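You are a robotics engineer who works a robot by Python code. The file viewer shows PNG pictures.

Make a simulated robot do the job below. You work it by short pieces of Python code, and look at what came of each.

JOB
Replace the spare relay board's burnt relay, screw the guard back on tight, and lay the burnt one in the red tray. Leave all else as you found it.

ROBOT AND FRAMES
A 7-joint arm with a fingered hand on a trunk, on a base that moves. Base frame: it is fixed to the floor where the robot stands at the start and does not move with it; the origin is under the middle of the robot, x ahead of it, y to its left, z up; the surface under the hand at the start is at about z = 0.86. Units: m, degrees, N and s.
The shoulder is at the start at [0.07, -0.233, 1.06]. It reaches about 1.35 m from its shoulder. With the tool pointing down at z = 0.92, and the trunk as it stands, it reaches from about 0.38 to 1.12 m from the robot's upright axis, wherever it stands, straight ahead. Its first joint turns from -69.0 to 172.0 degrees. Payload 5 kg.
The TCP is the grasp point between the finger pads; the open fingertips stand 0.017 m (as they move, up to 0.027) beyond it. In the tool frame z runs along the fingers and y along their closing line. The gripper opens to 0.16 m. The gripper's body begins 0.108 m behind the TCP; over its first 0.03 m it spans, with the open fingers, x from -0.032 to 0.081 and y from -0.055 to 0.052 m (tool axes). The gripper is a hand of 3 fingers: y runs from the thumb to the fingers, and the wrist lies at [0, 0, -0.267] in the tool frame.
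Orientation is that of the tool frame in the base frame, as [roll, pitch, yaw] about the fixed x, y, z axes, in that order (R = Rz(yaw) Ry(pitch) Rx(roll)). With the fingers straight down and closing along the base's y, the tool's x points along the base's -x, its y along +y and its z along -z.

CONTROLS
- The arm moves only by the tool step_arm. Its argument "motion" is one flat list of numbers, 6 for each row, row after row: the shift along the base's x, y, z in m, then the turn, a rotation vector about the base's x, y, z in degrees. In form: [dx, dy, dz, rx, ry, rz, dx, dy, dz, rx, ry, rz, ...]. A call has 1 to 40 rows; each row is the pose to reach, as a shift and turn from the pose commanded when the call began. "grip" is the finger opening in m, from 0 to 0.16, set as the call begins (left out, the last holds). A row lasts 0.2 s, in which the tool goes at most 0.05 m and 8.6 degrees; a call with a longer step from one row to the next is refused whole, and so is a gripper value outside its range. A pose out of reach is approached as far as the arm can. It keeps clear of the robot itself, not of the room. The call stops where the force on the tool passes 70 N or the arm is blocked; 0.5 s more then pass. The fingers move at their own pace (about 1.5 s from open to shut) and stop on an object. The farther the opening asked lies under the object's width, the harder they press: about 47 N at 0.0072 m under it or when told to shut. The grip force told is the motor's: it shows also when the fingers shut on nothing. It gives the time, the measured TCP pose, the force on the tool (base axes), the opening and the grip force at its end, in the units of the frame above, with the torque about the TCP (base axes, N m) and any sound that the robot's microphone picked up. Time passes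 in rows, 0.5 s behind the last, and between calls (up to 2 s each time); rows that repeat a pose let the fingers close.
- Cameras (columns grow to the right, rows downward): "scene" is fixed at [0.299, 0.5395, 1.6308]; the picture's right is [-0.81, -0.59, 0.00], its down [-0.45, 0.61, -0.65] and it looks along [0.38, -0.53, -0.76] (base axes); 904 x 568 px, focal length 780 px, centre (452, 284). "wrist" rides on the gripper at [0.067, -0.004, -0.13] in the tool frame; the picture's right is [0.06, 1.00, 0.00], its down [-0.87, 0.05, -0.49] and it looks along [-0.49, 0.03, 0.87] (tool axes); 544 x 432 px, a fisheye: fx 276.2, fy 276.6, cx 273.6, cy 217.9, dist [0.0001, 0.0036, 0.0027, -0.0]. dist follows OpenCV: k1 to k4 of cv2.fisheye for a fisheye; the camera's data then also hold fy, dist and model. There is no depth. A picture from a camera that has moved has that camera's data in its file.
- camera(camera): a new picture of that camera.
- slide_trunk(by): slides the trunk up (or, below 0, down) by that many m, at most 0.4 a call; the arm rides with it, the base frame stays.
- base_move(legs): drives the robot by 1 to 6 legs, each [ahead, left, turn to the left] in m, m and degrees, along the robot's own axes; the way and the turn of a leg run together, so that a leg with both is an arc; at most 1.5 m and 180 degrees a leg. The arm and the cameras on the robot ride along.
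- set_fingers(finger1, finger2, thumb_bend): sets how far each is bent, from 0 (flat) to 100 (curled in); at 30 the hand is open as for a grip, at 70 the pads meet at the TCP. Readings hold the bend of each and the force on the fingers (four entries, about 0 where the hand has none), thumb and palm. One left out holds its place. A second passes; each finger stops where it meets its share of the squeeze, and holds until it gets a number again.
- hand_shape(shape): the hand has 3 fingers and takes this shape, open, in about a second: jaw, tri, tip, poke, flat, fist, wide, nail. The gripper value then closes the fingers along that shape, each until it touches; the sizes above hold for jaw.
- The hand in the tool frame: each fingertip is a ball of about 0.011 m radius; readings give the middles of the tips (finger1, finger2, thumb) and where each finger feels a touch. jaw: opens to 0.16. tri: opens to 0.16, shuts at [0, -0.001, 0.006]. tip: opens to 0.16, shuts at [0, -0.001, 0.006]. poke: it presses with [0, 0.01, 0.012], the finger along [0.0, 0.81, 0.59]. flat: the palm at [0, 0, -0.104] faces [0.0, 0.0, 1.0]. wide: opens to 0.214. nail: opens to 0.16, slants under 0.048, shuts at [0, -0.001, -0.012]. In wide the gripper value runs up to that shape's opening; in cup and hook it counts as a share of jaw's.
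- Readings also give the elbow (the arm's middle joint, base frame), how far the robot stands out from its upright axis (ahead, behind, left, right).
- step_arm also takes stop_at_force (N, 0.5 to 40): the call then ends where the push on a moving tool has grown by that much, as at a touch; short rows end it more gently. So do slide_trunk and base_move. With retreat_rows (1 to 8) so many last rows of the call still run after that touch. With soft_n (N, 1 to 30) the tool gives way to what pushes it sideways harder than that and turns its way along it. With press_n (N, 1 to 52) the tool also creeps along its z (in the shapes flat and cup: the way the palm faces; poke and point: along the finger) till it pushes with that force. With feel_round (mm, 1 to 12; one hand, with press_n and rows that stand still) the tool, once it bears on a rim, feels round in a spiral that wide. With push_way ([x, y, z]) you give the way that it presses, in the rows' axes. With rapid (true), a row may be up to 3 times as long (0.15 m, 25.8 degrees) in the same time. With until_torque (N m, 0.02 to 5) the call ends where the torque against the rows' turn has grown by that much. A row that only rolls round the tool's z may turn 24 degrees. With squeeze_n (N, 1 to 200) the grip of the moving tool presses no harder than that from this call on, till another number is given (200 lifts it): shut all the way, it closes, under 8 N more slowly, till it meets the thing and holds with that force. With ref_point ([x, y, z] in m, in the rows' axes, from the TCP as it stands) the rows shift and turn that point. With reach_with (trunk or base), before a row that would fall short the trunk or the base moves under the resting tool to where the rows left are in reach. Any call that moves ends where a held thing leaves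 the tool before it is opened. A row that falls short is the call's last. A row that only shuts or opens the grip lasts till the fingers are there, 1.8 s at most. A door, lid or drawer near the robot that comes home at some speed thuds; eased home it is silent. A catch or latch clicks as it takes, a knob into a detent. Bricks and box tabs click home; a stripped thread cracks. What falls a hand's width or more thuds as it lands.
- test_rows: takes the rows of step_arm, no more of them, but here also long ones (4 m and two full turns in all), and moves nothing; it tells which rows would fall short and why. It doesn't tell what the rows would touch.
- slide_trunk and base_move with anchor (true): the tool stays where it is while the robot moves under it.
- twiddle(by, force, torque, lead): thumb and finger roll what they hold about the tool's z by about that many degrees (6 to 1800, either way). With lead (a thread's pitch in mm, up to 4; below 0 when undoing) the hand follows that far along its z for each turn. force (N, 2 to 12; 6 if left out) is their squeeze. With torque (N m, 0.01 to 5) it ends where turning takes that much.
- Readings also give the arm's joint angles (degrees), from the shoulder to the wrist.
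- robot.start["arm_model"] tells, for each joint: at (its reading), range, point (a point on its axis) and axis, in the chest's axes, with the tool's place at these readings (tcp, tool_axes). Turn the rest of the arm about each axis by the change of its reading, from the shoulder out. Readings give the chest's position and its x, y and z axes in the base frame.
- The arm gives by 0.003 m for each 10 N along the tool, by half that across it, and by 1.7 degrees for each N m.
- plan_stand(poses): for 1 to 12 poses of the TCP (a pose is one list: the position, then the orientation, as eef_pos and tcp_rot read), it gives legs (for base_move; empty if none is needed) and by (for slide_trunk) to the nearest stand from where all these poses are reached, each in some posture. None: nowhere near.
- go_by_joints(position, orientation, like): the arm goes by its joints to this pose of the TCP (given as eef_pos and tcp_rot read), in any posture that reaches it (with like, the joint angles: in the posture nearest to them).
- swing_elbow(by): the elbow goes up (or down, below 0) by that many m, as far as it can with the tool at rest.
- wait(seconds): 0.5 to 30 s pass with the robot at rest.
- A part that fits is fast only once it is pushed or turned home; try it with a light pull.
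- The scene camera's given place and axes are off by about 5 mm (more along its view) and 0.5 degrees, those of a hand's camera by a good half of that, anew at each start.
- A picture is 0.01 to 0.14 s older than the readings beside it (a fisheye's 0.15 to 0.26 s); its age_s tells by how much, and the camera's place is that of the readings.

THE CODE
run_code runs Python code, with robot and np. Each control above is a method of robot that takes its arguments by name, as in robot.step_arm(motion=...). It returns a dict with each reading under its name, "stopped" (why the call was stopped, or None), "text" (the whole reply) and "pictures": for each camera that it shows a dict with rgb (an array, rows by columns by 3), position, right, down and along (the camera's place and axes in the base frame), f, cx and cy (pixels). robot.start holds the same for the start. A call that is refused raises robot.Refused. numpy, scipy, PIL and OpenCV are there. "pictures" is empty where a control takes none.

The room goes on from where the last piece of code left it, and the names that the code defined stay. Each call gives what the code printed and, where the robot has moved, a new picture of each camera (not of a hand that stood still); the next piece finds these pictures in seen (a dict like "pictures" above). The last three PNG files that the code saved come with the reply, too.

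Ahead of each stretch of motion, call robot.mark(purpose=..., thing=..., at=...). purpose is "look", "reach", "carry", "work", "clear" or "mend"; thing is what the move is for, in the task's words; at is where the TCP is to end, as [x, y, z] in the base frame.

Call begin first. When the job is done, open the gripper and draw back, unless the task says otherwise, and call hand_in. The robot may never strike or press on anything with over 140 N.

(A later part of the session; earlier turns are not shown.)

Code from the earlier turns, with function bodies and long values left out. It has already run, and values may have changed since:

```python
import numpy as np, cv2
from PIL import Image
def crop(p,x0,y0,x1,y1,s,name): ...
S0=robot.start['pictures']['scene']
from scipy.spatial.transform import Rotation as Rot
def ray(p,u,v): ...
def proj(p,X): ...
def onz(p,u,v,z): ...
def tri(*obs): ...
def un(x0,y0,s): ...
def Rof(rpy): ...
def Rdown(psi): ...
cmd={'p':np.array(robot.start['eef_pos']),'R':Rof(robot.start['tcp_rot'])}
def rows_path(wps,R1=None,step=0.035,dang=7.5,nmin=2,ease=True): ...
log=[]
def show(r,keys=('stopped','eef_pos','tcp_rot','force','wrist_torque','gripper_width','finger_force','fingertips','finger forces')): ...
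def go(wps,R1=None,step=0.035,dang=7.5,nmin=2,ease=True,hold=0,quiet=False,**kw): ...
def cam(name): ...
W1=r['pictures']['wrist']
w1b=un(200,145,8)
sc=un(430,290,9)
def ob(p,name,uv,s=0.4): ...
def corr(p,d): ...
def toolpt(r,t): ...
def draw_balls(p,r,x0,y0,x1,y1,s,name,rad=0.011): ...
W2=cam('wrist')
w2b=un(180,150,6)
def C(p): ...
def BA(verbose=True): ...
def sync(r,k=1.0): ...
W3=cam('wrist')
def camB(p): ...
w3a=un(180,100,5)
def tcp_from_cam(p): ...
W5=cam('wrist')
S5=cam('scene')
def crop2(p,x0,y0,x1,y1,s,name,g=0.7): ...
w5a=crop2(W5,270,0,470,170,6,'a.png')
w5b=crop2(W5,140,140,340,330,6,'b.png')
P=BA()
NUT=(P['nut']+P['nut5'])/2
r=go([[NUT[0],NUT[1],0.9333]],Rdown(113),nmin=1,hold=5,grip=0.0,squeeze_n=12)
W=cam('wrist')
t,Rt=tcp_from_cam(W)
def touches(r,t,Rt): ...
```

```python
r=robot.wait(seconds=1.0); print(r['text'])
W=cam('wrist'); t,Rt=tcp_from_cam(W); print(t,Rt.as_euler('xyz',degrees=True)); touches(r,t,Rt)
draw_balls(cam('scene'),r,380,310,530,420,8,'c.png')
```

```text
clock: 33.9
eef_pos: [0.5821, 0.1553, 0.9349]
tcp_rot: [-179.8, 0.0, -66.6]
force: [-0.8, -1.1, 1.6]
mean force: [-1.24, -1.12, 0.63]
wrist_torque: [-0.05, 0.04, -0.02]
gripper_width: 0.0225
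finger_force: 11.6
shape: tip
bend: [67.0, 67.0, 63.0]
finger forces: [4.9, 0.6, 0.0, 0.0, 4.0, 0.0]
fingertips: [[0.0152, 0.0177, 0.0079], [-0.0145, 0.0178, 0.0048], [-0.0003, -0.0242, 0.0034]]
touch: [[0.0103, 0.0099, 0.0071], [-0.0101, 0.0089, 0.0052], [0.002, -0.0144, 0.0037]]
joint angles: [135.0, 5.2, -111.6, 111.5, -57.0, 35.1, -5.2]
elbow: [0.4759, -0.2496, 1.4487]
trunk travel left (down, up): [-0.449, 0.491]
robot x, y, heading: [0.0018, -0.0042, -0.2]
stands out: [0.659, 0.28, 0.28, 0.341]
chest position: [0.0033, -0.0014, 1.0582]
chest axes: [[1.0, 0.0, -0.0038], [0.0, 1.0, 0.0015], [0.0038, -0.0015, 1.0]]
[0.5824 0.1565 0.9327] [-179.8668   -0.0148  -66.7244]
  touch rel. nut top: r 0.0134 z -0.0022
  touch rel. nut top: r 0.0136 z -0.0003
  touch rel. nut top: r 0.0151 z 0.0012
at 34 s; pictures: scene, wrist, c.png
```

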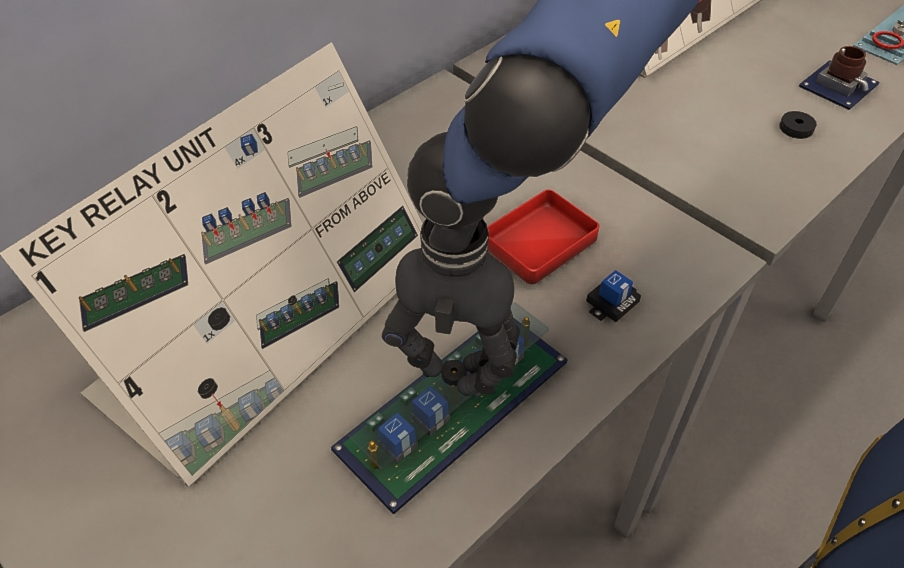

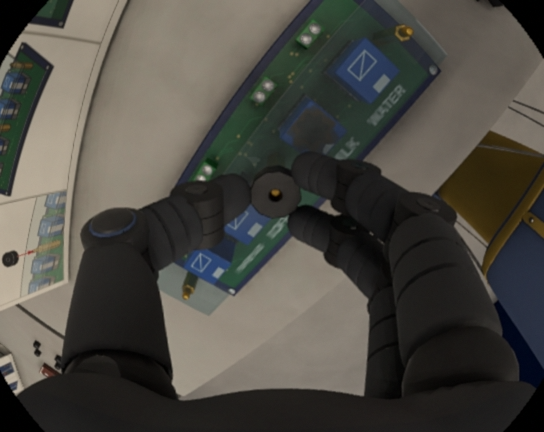

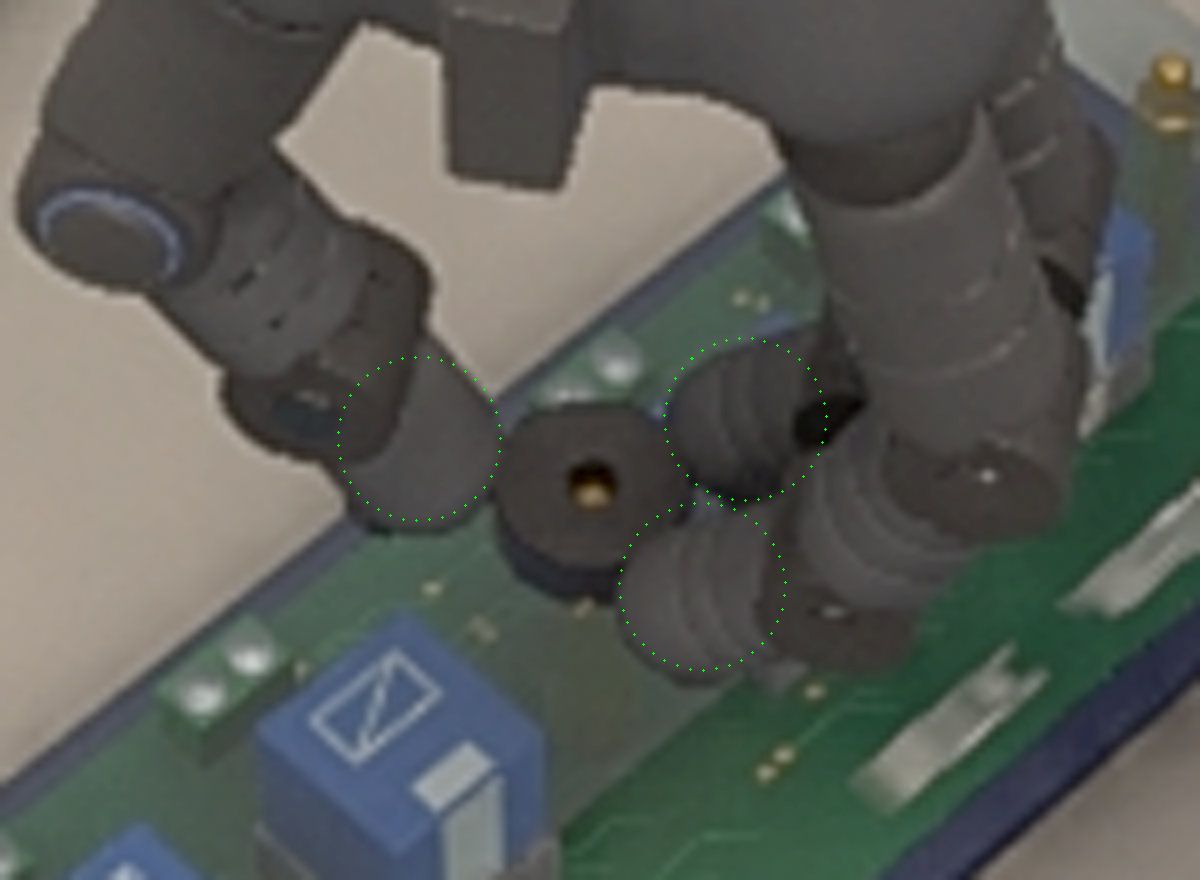

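```python
r=go([cmd['p']],nmin=1,hold=2,grip=0.0,squeeze_n=24,quiet=True); show(r); print(r.get('touch'),r.get('mean force'))
Wa=cam('wrist')
def turn(deg,dz=0.0,step=12,dxy=(0,0),**kw):
    n=int(max(1,np.ceil(abs(deg)/step))); rows=np.array([[dxy[0]*i/n,dxy[1]*i/n,dz*i/n,0,0,deg*i/n] for i in range(1,n+1)])
    hold=kw.pop('hold',0)
    if hold: rows=np.vstack([rows]+[rows[-1]]*hold)
    r=robot.step_arm(motion=[float(x) for x in rows.ravel()],**kw); log.append(r)
    if r['stopped']: cmd['R']=Rof(r['tcp_rot']); print('STOP',r['stopped'])
    else: cmd['p']=cmd['p']+rows[-1,:3]; cmd['R']=Rot.from_euler('z',deg,degrees=True)*cmd['R']
    return r
r=turn(45,step=7.5); print(r['text'])
Wb=cam('wrist'); t,Rt=tcp_from_cam(Wb); touches(r,t,Rt)
im=np.hstack([Wa['rgb'][140:250,215:335],Wb['rgb'][140:250,215:335]]); crop2(im,0,0,240,110,6,'a.png',0.55)
```

```text
stopped: None | eef_pos: [0.5822, 0.1553, 0.9347] | tcp_rot: [-179.7, 0.0, -66.5] | force: [-1.0, -1.9, 0.6] | wrist_torque: [-0.01, -0.01, 0.03] | gripper_width: 0.0217 | finger_force: 16.4 | fingertips: [[0.0151, 0.0162, 0.0061], [-0.0146, 0.0166, 0.0056], [0.0004, -0.0231, 0.0024]] | finger forces: [8.9, 3.6, 0.1, 0.0, 11.5, 0.0]
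[[0.0101, 0.0113, 0.0057], [-0.0099, 0.0093, 0.005], [0.0024, -0.013, 0.0038]] [-0.91, -1.87, 0.29]
clock: 36.2
eef_pos: [0.5813, 0.156, 0.9343]
tcp_rot: [-179.7, -0.3, -21.4]
force: [1.4, -3.8, 0.3]
wrist_torque: [-0.05, 0.0, -0.02]
gripper_width: 0.0209
finger_force: 23.9
shape: tip
bend: [68.0, 69.0, 63.0]
finger forces: [12.2, 9.8, 0.0, 0.0, 14.9, 0.0]
fingertips: [[0.0147, 0.0156, 0.0057], [-0.0158, 0.0151, 0.0048], [0.0001, -0.0216, 0.0033]]
touch: [[0.0089, 0.0106, 0.0057], [-0.0111, 0.0075, 0.0038], [0.0019, -0.0138, 0.0045]]
joint angles: [138.5, 3.8, -115.7, 112.0, -51.0, 36.4, -48.5]
elbow: [0.4545, -0.2374, 1.4689]
joints allow a turn about the tool's z of: [220.0, -130.0]
trunk travel left (down, up): [-0.449, 0.491]
robot x, y, heading: [0.0018, -0.0042, -0.2]
stands out: [0.669, 0.28, 0.28, 0.332]
chest position: [0.0034, -0.0015, 1.0581]
chest axes: [[1.0, 0.0, -0.0039], [0.0, 1.0, 0.0016], [0.0039, -0.0016, 1.0]]
  touch rel. nut top: r 0.0140 z -0.0012
  touch rel. nut top: r 0.0128 z 0.0005
  touch rel. nut top: r 0.0142 z -0.0000
at 36 s; pictures: scene, wrist, a.png
```

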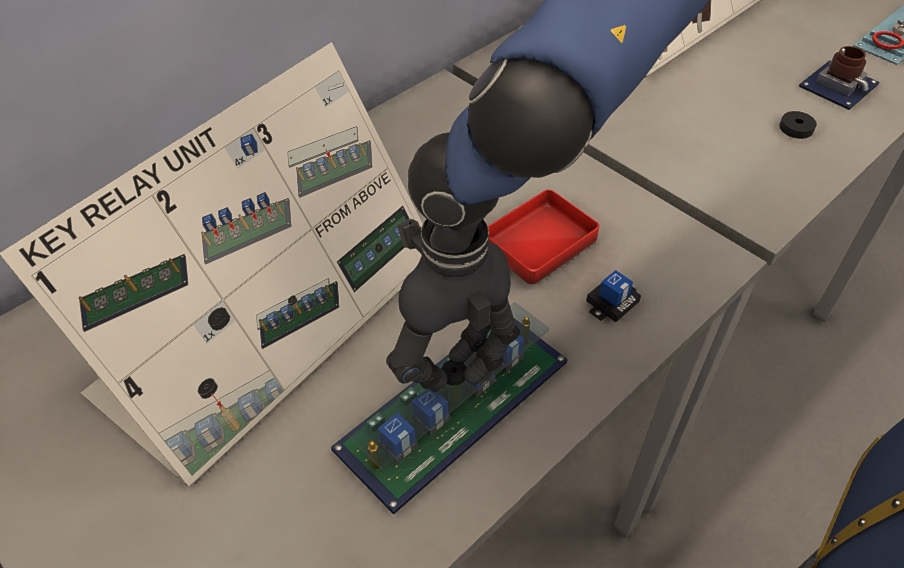

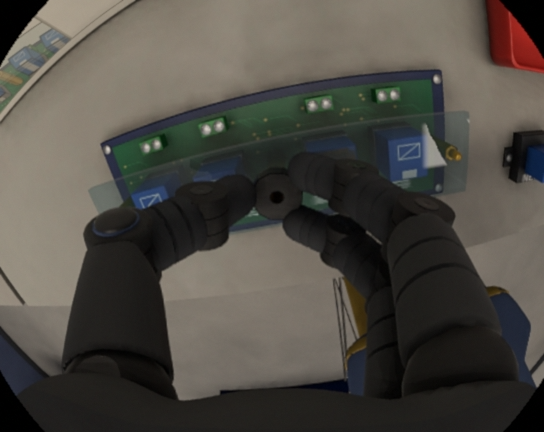

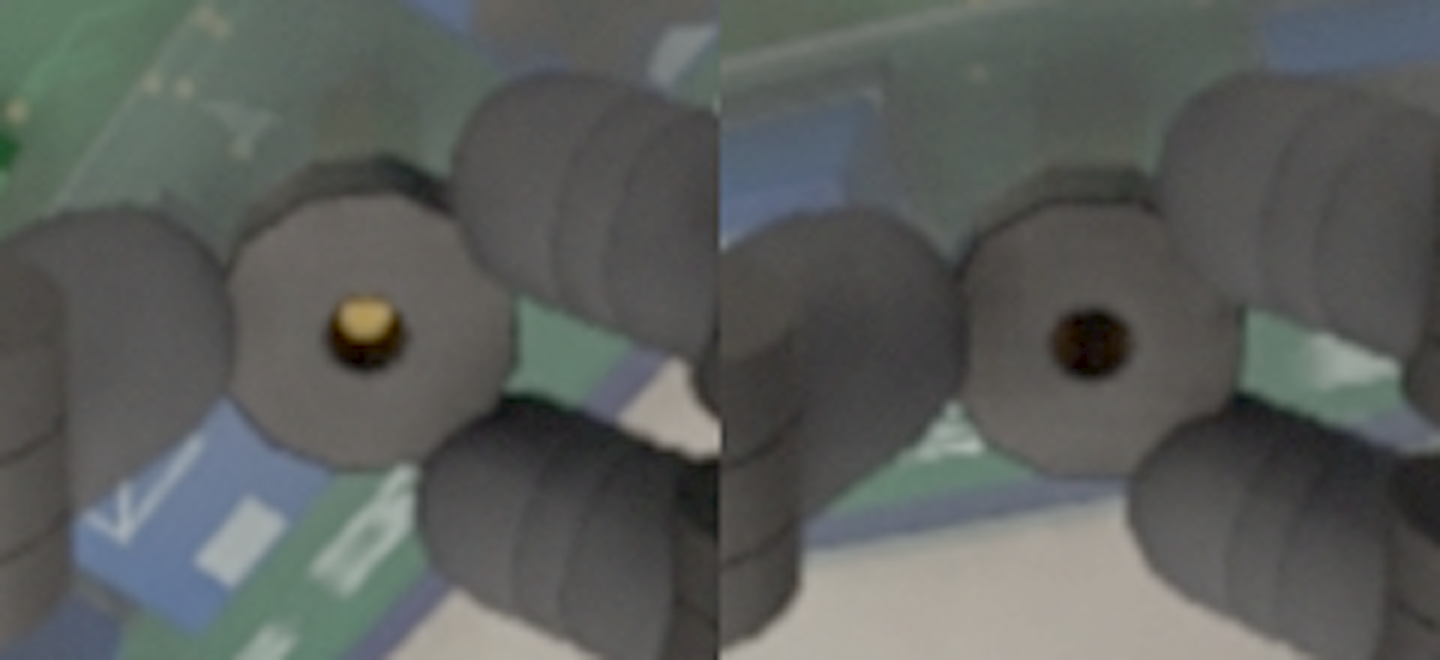

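```python
TURNED=45+23
r=turn(110,dz=0.0006,step=16); print(r['text']); TURNED+=110
Wb=cam('wrist'); t,Rt=tcp_from_cam(Wb); print(t); touches(r,t,Rt)
crop2(Wb,215,140,335,250,6,'a.png',0.55)
```

```text
clock: 38.0
eef_pos: [0.581, 0.1559, 0.9346]
tcp_rot: [-179.8, -0.2, 88.7]
force: [1.9, -2.9, 0.2]
wrist_torque: [-0.06, -0.04, -0.05]
gripper_width: 0.0209
finger_force: 23.8
shape: tip
bend: [68.0, 68.0, 63.0]
finger forces: [11.3, 11.1, 0.0, 0.0, 16.1, 0.0]
fingertips: [[0.0147, 0.0156, 0.0057], [-0.0158, 0.0151, 0.0048], [0.0001, -0.0216, 0.0033]]
touch: [[0.0092, 0.0094, 0.0059], [-0.0104, 0.009, 0.0041], [0.0009, -0.0125, 0.0036]]
joint angles: [148.3, -1.7, -127.9, 112.9, -31.5, 40.5, -152.5]
elbow: [0.3855, -0.1879, 1.525]
joints allow a turn about the tool's z of: [330.0, -20.0]
trunk travel left (down, up): [-0.449, 0.491]
robot x, y, heading: [0.0018, -0.0042, -0.2]
stands out: [0.65, 0.28, 0.28, 0.315]
chest position: [0.0032, -0.0013, 1.0587]
chest axes: [[1.0, 0.0, -0.0037], [0.0, 1.0, 0.0014], [0.0037, -0.0014, 1.0]]
[0.5819 0.1554 0.9322]
  touch rel. nut top: r 0.0129 z -0.0015
  touch rel. nut top: r 0.0139 z 0.0002
  touch rel. nut top: r 0.0127 z 0.0008
at 38 s; pictures: scene, wrist, a.png
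```

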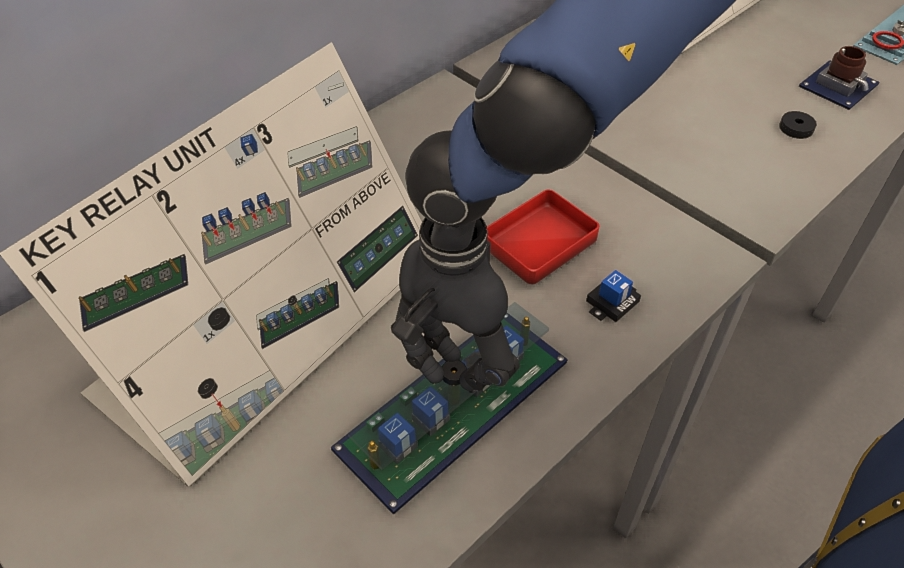

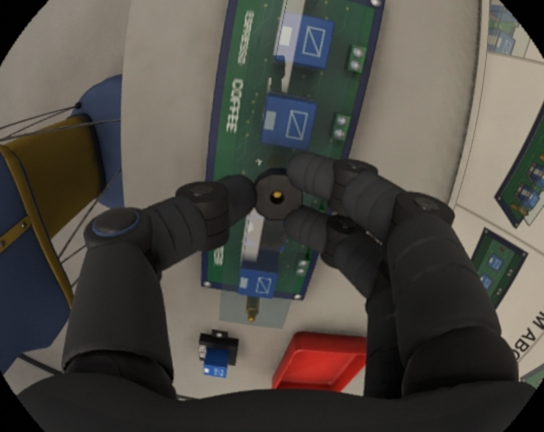

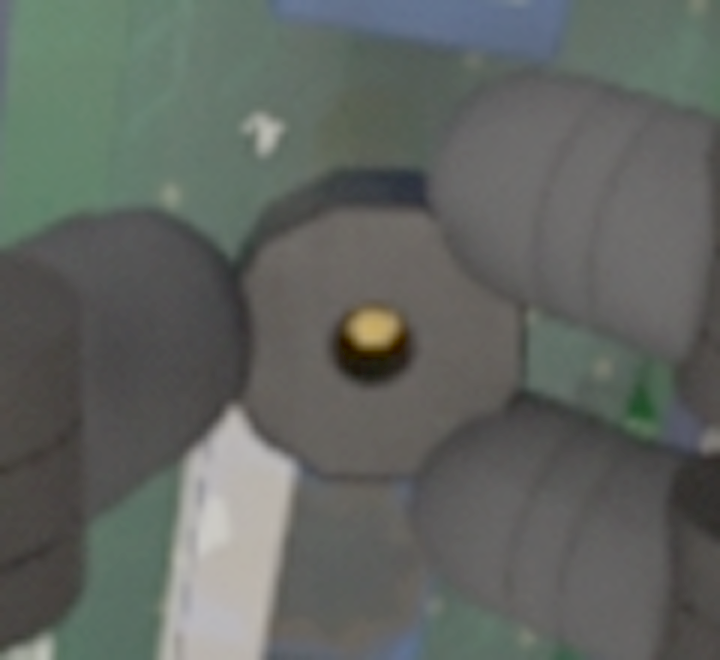

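```python
W6=Wb
def psi_of(R): return (R.as_euler('xyz',degrees=True)[2]-180)%360
def setgrip(g,hold=0,**kw):
    r=robot.step_arm(motion=[0.]*6*(1+hold),grip=g,**kw); log.append(r); return r
def brief(r): print(r['stopped'],r['eef_pos'],r['tcp_rot'],'F',r.get('mean force') or r['force'],'T',r['wrist_torque'],'w',r['gripper_width'],r['finger_force'],r['finger forces'],r.get('touch'),r.get('sound'))
r=setgrip(0.034); brief(r)
r=turn(-320,step=23); brief(r); print(r['joint angles'])
r=setgrip(0.0,squeeze_n=22); brief(r)
Wa=cam('wrist')
r=turn(320,dz=0.0012,step=20,hold=2); brief(r); TURNED+=320
Wb=cam('wrist'); t,Rt=tcp_from_cam(Wb); print(t,cmd['p']); touches(r,t,Rt)
im=np.hstack([Wa['rgb'][140:250,215:335],Wb['rgb'][140:250,215:335]]); crop2(im,0,0,240,110,6,'a.png',0.55)
w6a=crop2(W6,200,0,400,160,6,'b.png'); w6b=crop2(W6,180,230,340,390,7,'c.png')
```

```text
None [0.5813, 0.1565, 0.9339] [-179.7, -0.3, 88.4] F [1.08, -1.5, 0.27] T [0.01, -0.02, -0.01] w 0.0351 0.1 [0.0, 0.1, 0.0, 0.0, 0.0, 0.0] None None
None [0.5816, 0.156, 0.934] [-179.6, -0.7, 127.9] F [-0.2, 0.8, 0.4] T [0.0, -0.03, 0.01] w 0.0346 0.2 [0.0, 0.0, 0.0, 0.0, 0.0, 0.0] None None
[122.2, 8.0, -97.1, 109.5, -76.1, 29.5, 155.2]
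None [0.5815, 0.1562, 0.9337] [-179.8, -0.6, 128.4] F [0.23, 0.2, 0.08] T [0.0, 0.0, 0.02] w 0.0177 15.3 [4.8, 4.6, 0.0, 0.0, 9.2, 0.0] [[0.008, 0.0105, 0.0063], [-0.0104, 0.0089, 0.0055], [0.0014, -0.0138, 0.0042]] None
None [0.5813, 0.1555, 0.9354] [-179.8, -0.2, 88.6] F [0.99, -2.6, -0.53] T [-0.01, -0.09, -0.03] w 0.0153 22.2 [10.6, 13.6, 0.1, 0.0, 18.5, 0.0] [[0.0088, 0.0089, 0.0062], [-0.01, 0.0091, 0.0058], [0.0011, -0.0125, 0.0039]] None
[0.5821 0.1553 0.9332] [0.582  0.1557 0.9351]
  touch rel. nut top: r 0.0124 z -0.0007
  touch rel. nut top: r 0.0138 z -0.0004
  touch rel. nut top: r 0.0124 z 0.0016
at 48 s; pictures: scene, wrist, a.png, b.png, c.png
```

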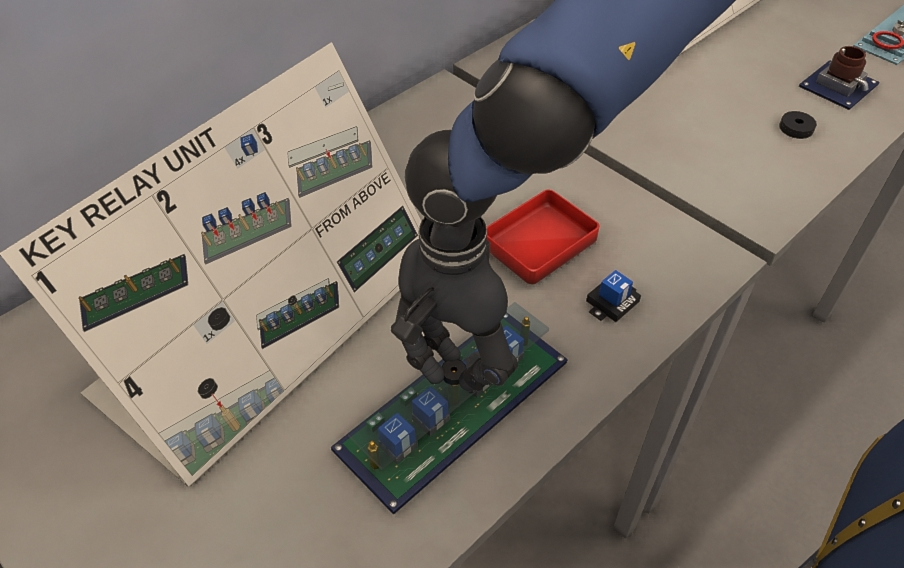

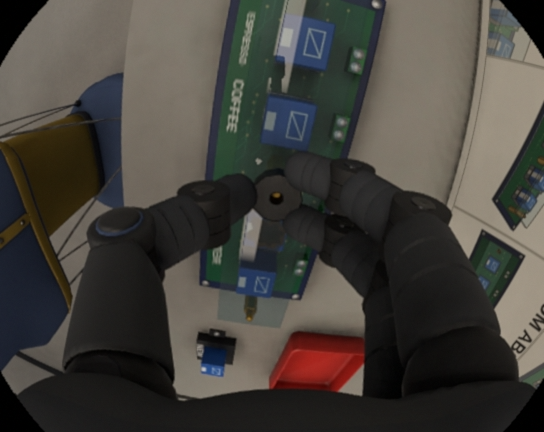

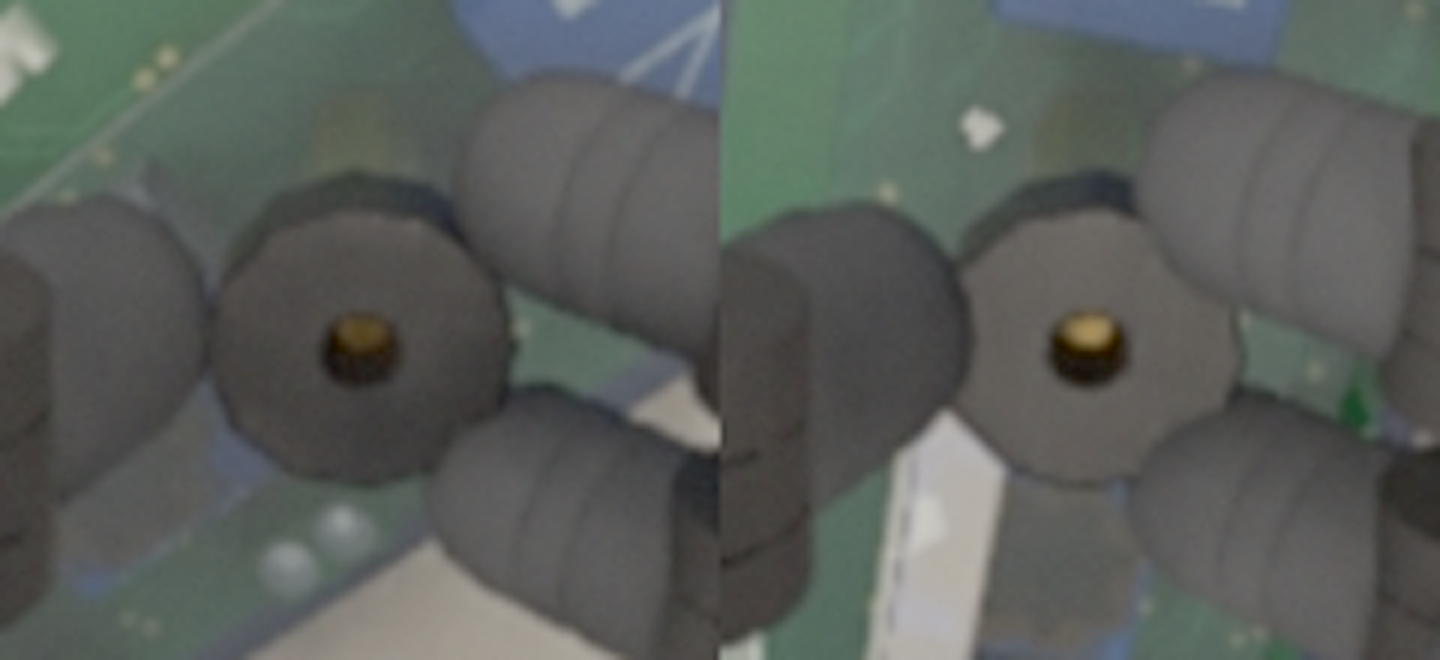

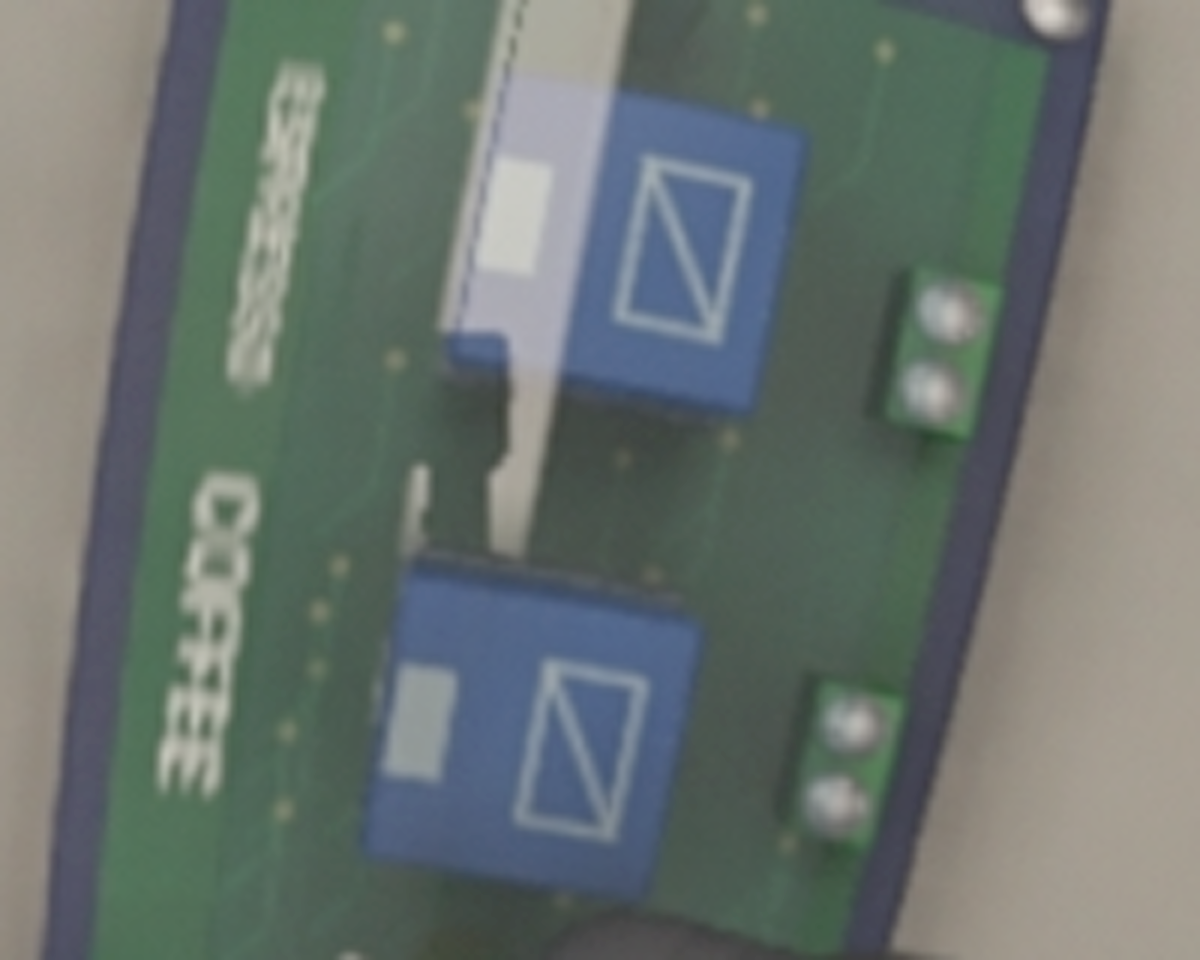

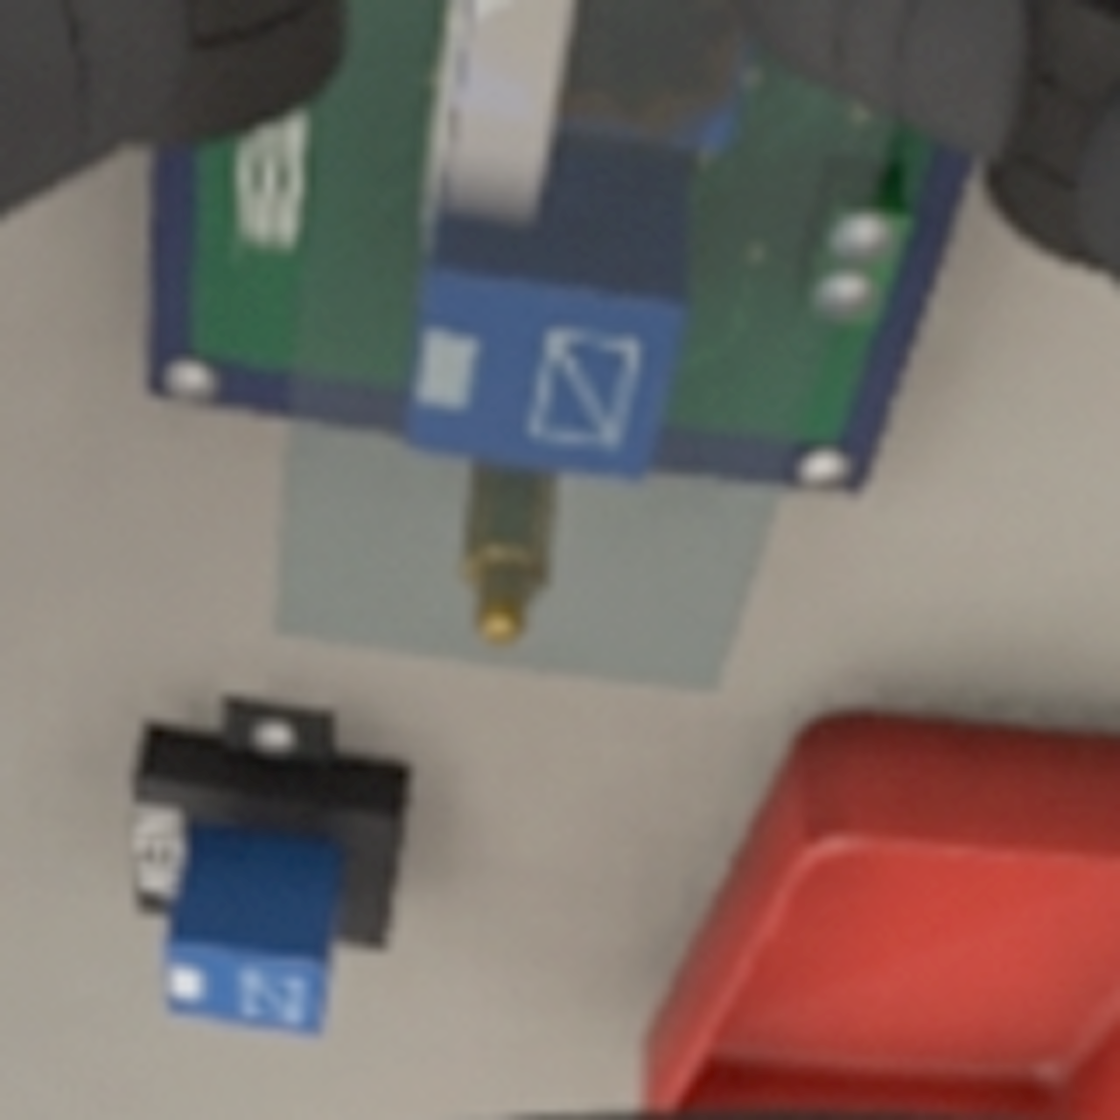

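```python
for n,uv in {'t1b':w6a(948,314),'t1a':w6a(932,393),'t2b':w6a(853,722),'t2a':w6a(837,804),'l1':w6a(683,250),'m1':w6a(513,217),'l2':w6a(582,750),'m2':w6a(420,723),
 'sNR':w6b(190,378),'sFR':w6b(823,466),'l4':w6b(585,387),'m4':w6b(447,370),'t4b':w6b(865,237),'t4a':w6b(846,294),'pinR':w6b(499,625),'gNR':w6b(275,633),'gFR':w6b(719,690),'mN':w6b(186,984),'lN':w6b(274,996)}.items(): ob(W6,n,uv)
def stroke(z0,dz,deg=320):
    global TURNED
    r=setgrip(0.034)
    r=turn(-deg,dz=z0-cmd['p'][2],step=23)
    r=setgrip(0.0,squeeze_n=22); brief(r)
    r=turn(deg,dz=dz,step=20,hold=2); brief(r); TURNED+=deg
    Wb=cam('wrist'); t,Rt=tcp_from_cam(Wb); print('turned',TURNED,t,cmd['p'])
    return r,Wb
W7=Wb
r,W8=stroke(0.9340,0.0022)
im=np.hstack([W7['rgb'][140:250,215:335],W8['rgb'][140:250,215:335]]); crop2(im,0,0,240,110,6,'a.png',0.55)
```

```text
None [0.582, 0.1565, 0.9334] [-179.8, -0.5, 128.6] F [0.43, -0.27, 0.22] T [0.03, -0.03, 0.03] w 0.0183 15.1 [2.6, 2.6, 0.0, 0.1, 4.8, 0.0] [[0.0078, 0.0086, 0.0055], [-0.0096, 0.0085, 0.0069], [0.0019, -0.015, 0.0036]] None
None [0.5815, 0.1558, 0.9346] [-179.7, -0.5, 88.6] F [3.8, 0.5, -1.25] T [-0.01, -0.07, -0.03] w 0.0156 22.0 [12.3, 13.2, 0.0, 0.0, 17.4, 0.0] [[0.0095, 0.0083, 0.0063], [-0.0095, 0.0089, 0.0058], [0.0002, -0.0123, 0.004]] None
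turned 818 [0.583  0.1555 0.9343] [0.582  0.1557 0.9362]
at 57 s; pictures: scene, wrist, a.png
```

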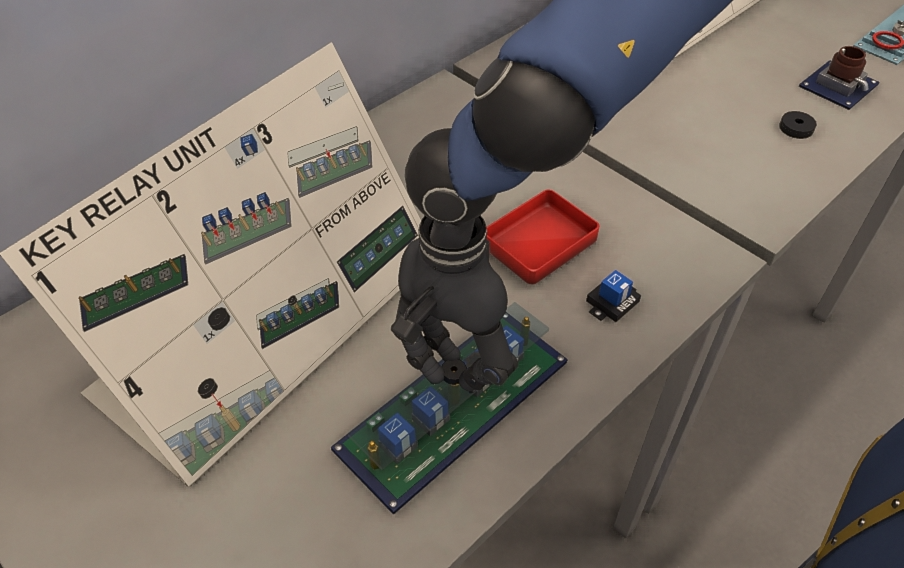

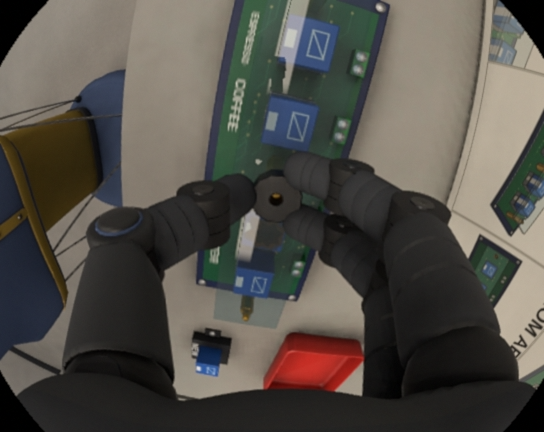

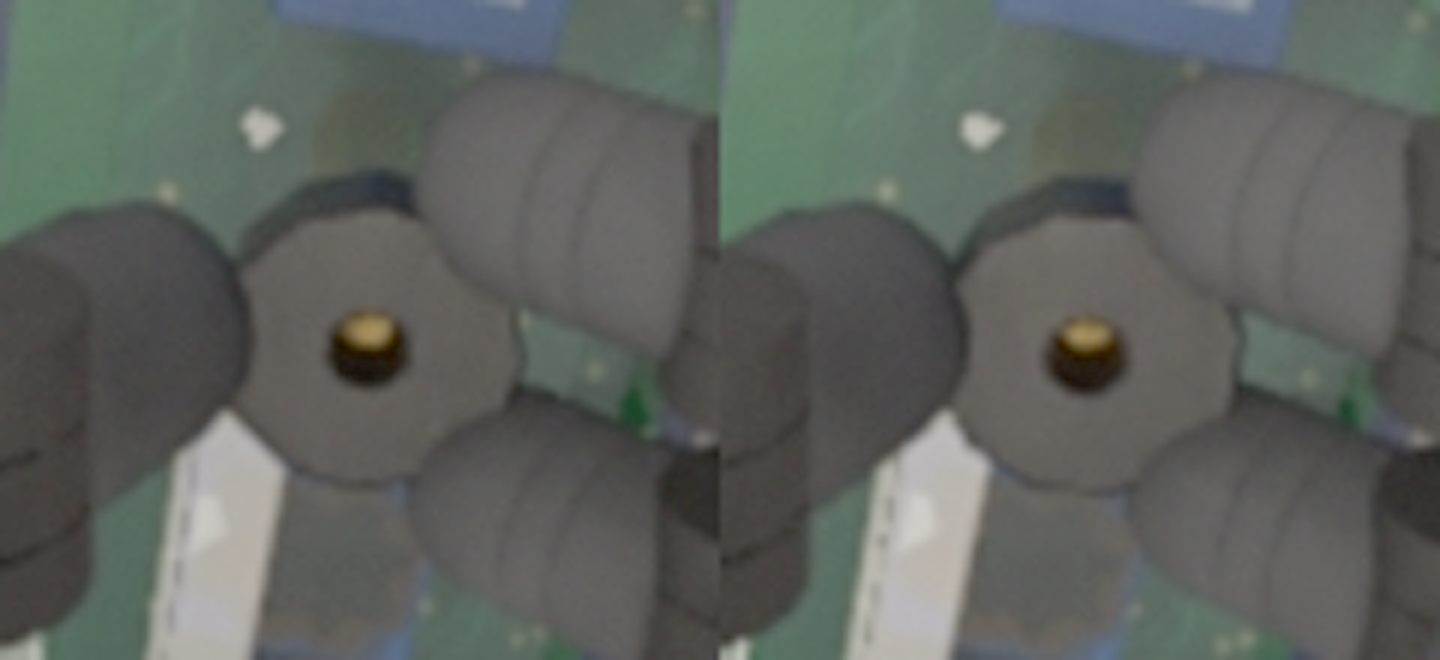

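```python
ims=[W8['rgb'][140:250,215:335]]
z0=0.9342
for k in range(2):
    r,Wb=stroke(z0,0.0028); ims.append(Wb['rgb'][140:250,215:335])
    F=np.array(r['mean force'])
    if F[2]>-1.0 or r['stopped']: break
    z0+=0.0008
crop2(np.hstack(ims),0,0,120*len(ims),110,4,'a.png',0.55)
```

```text
None [0.5813, 0.1559, 0.9331] [-179.7, -0.5, 128.5] F [-0.02, 0.28, 0.01] T [0.03, 0.0, 0.02] w 0.0168 15.1 [6.6, 7.7, 0.0, 0.0, 13.7, 0.1] [[0.009, 0.0087, 0.0058], [-0.01, 0.0088, 0.0061], [0.0007, -0.0143, 0.0035]] None
None [0.5819, 0.156, 0.9344] [-179.8, -0.3, 88.4] F [2.72, 0.01, -3.25] T [0.04, -0.05, 0.01] w 0.0155 21.9 [11.9, 12.4, 0.0, 0.0, 17.3, 0.0] [[0.0085, 0.0088, 0.0061], [-0.0097, 0.0088, 0.0062], [0.0013, -0.0131, 0.0042]] None
turned 1138 [0.5829 0.1562 0.9354] [0.582  0.1557 0.937 ]
None [0.5817, 0.1556, 0.9349] [-179.9, -0.4, 128.4] F [-0.09, -0.29, 0.12] T [-0.01, -0.01, 0.03] w 0.0173 18.7 [1.0, 0.3, 0.0, 0.0, 1.1, 0.0] [[0.0068, 0.0094, 0.0076], [-0.0089, 0.0086, 0.0069], [0.0026, -0.0153, 0.004]] None
None [0.5809, 0.1558, 0.9357] [-179.6, -0.2, 88.7] F [1.94, -2.06, -3.42] T [-0.03, -0.1, -0.04] w 0.015 21.9 [9.9, 14.7, 0.0, 0.0, 18.0, 0.1] [[0.0081, 0.0077, 0.0062], [-0.009, 0.0098, 0.0067], [0.0018, -0.0138, 0.004]] None
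turned 1458 [0.582  0.1567 0.9344] [0.582  0.1557 0.9378]
at 78 s; pictures: scene, wrist, a.png
```

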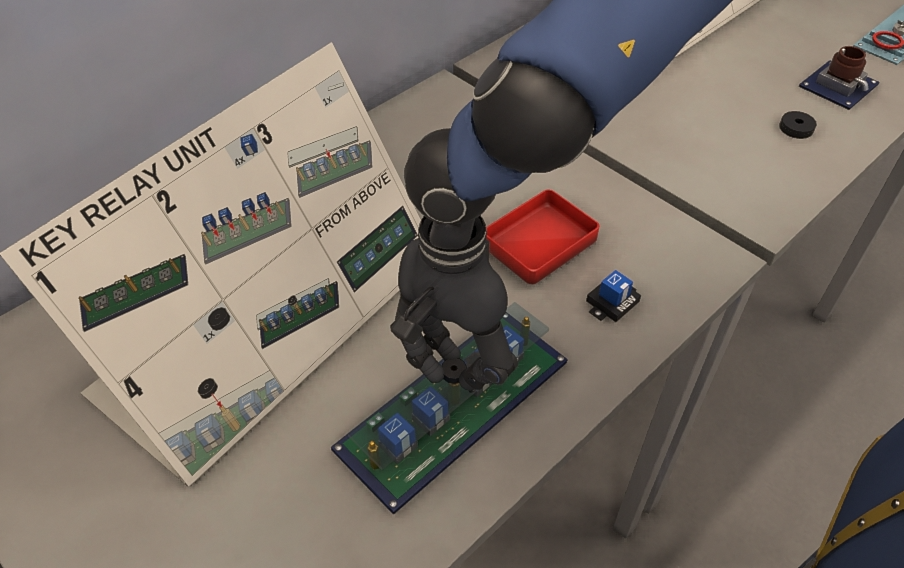

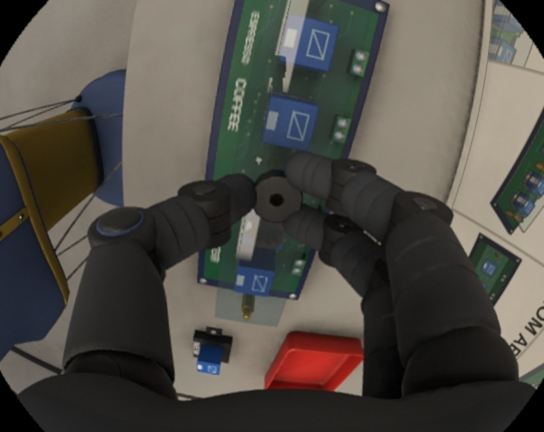

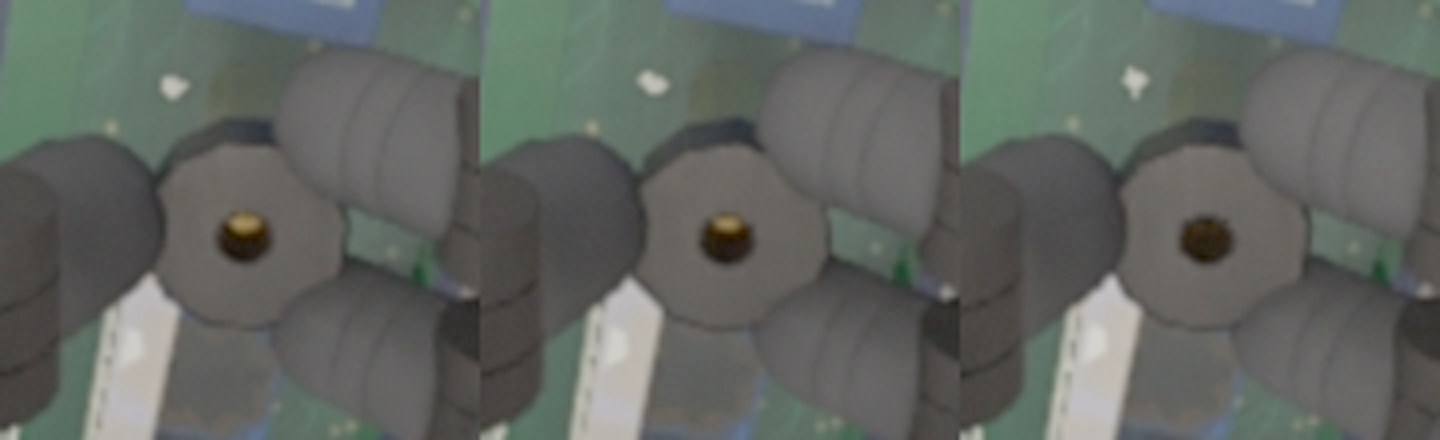

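```python
S=cam('scene')
def dark_centroid(p,u,v,rad=4):
    g=p['rgb'].astype(float)[...,2]
    big=cv2.resize(np.ascontiguousarray(p['rgb'][v-20:v+20,u-20:u+20]),None,fx=14,fy=14,interpolation=cv2.INTER_CUBIC)
    return (255*(big/255.)**0.55).astype(np.uint8)
im=np.hstack([dark_centroid(S5,454,371),dark_centroid(S,454,371)])
for y in range(0,560,56): im[y,::4]=[0,255,0]
Image.fromarray(im).save('a.png')
print(proj(C(S),NUT),proj(C(S),NUT+[0,0,0.004]))
```

```text
[453.7231 370.2641] [453.7048 368.1575]
at 78 s; pictures: a.png
```

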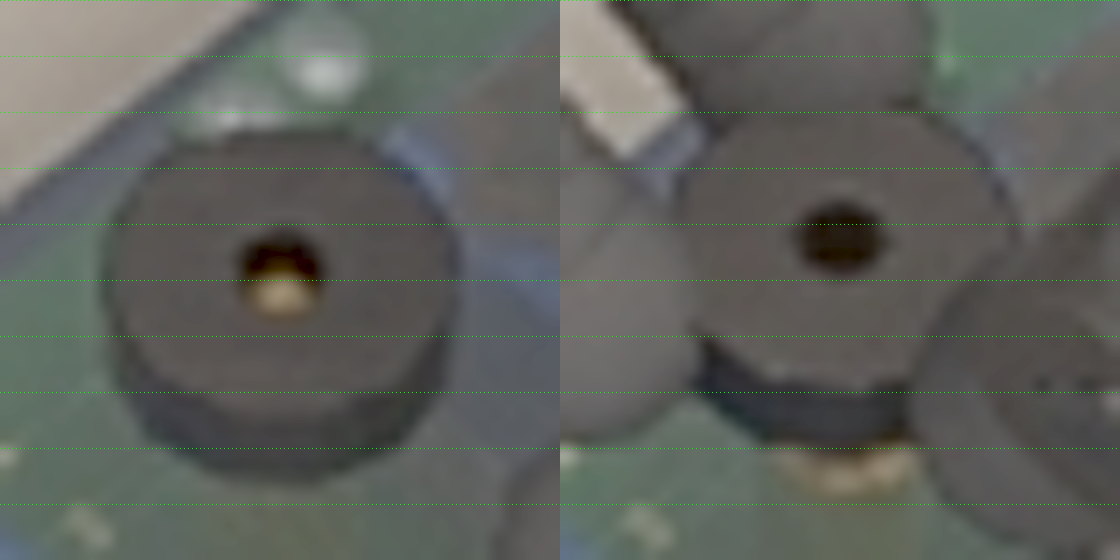

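```python
ims=[]
z0=0.9360
for k in range(4):
    r,Wb=stroke(z0,0.0026); ims.append(Wb['rgb'][140:250,215:335])
    F=np.array(r['mean force'])
    if F[2]>-1.2 or r['stopped']: break
    z0+=0.0009
crop2(np.hstack(ims),0,0,120*len(ims),110,3,'a.png',0.55)
S=cam('scene'); crop2(S,420,340,490,400,10,'b.png',0.55)
```

```text
None [0.5804, 0.1557, 0.9351] [-179.6, -0.6, 128.2] F [0.13, 0.18, 0.18] T [0.0, -0.05, 0.04] w 0.0178 12.7 [3.0, 3.6, 0.1, 0.0, 5.2, 0.1] [[0.0081, 0.0079, 0.0056], [-0.0099, 0.009, 0.0055], [0.0019, -0.0138, 0.0041]] None
None [0.5807, 0.155, 0.939] [-179.7, -0.2, 88.4] F [2.8, -1.05, -0.58] T [0.01, -0.07, 0.0] w 0.0157 22.1 [11.7, 13.9, 0.0, 0.0, 18.6, 0.0] [[0.009, 0.0088, 0.0057], [-0.0106, 0.0093, 0.0058], [0.0008, -0.0131, 0.0045]] None
turned 1778 [0.5811 0.156  0.9381] [0.582  0.1557 0.9386]
at 88 s; pictures: scene, wrist, a.png, b.png
```

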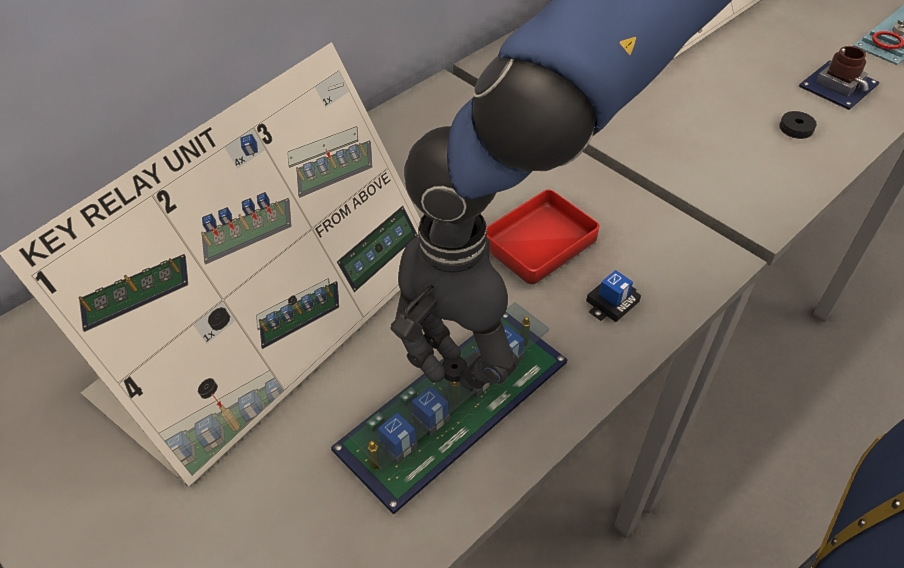

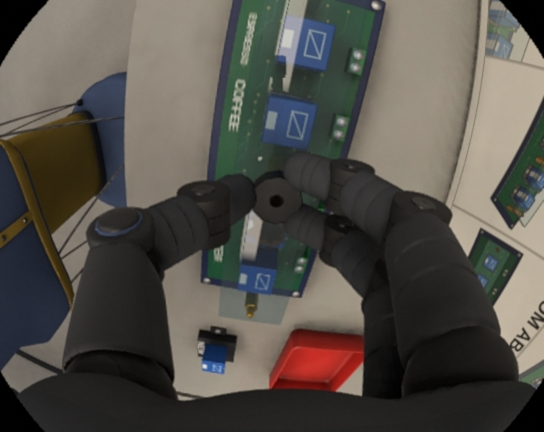

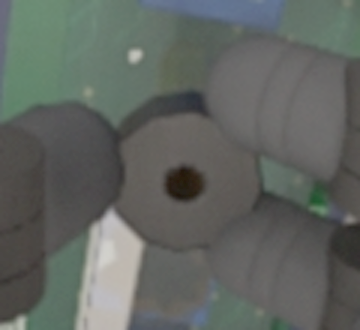

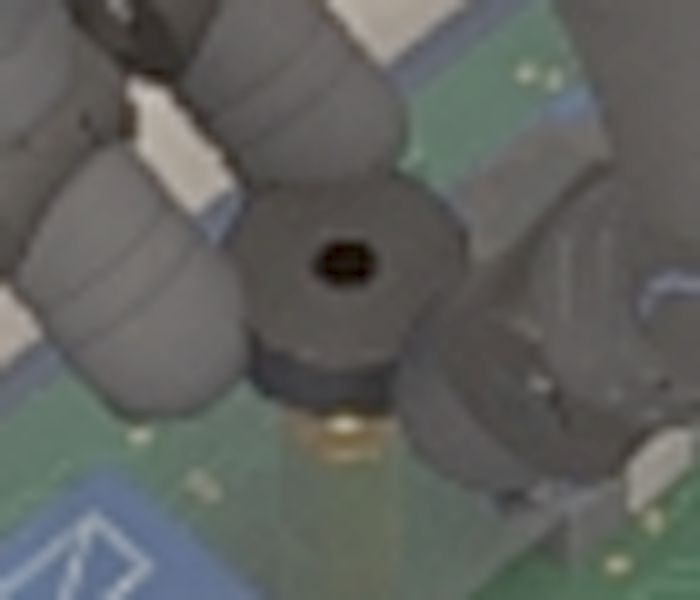

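```python
W9=Wb; OFFPOSE=cmd['p'].copy()
robot.mark(purpose='carry',thing="guard's thumb nut",at=[0.60,0.37,0.88])
r=go([cmd['p']+[0,0,0.022]],step=0.005,stop_at_force=7,quiet=True); brief(r)
S10=cam('scene'); W10=cam('wrist'); crop2(S10,415,325,495,405,10,'b.png',0.55)
print(tcp_from_cam(W10)[0],cmd['p'])
```

```text
None [0.5823, 0.1564, 0.9594] [-179.6, -0.3, 88.3] F [-0.5, -0.3, -0.2] T [0.01, 0.05, 0.01] w 0.0154 21.7 [11.1, 12.8, 0.0, 0.0, 18.4, 0.0] [[0.0099, 0.0074, 0.0052], [-0.0093, 0.0093, 0.0064], [-0.0012, -0.0129, 0.0041]] None
[0.5819 0.1566 0.9594] [0.582  0.1557 0.9606]
at 90 s; pictures: scene, wrist, b.png
```

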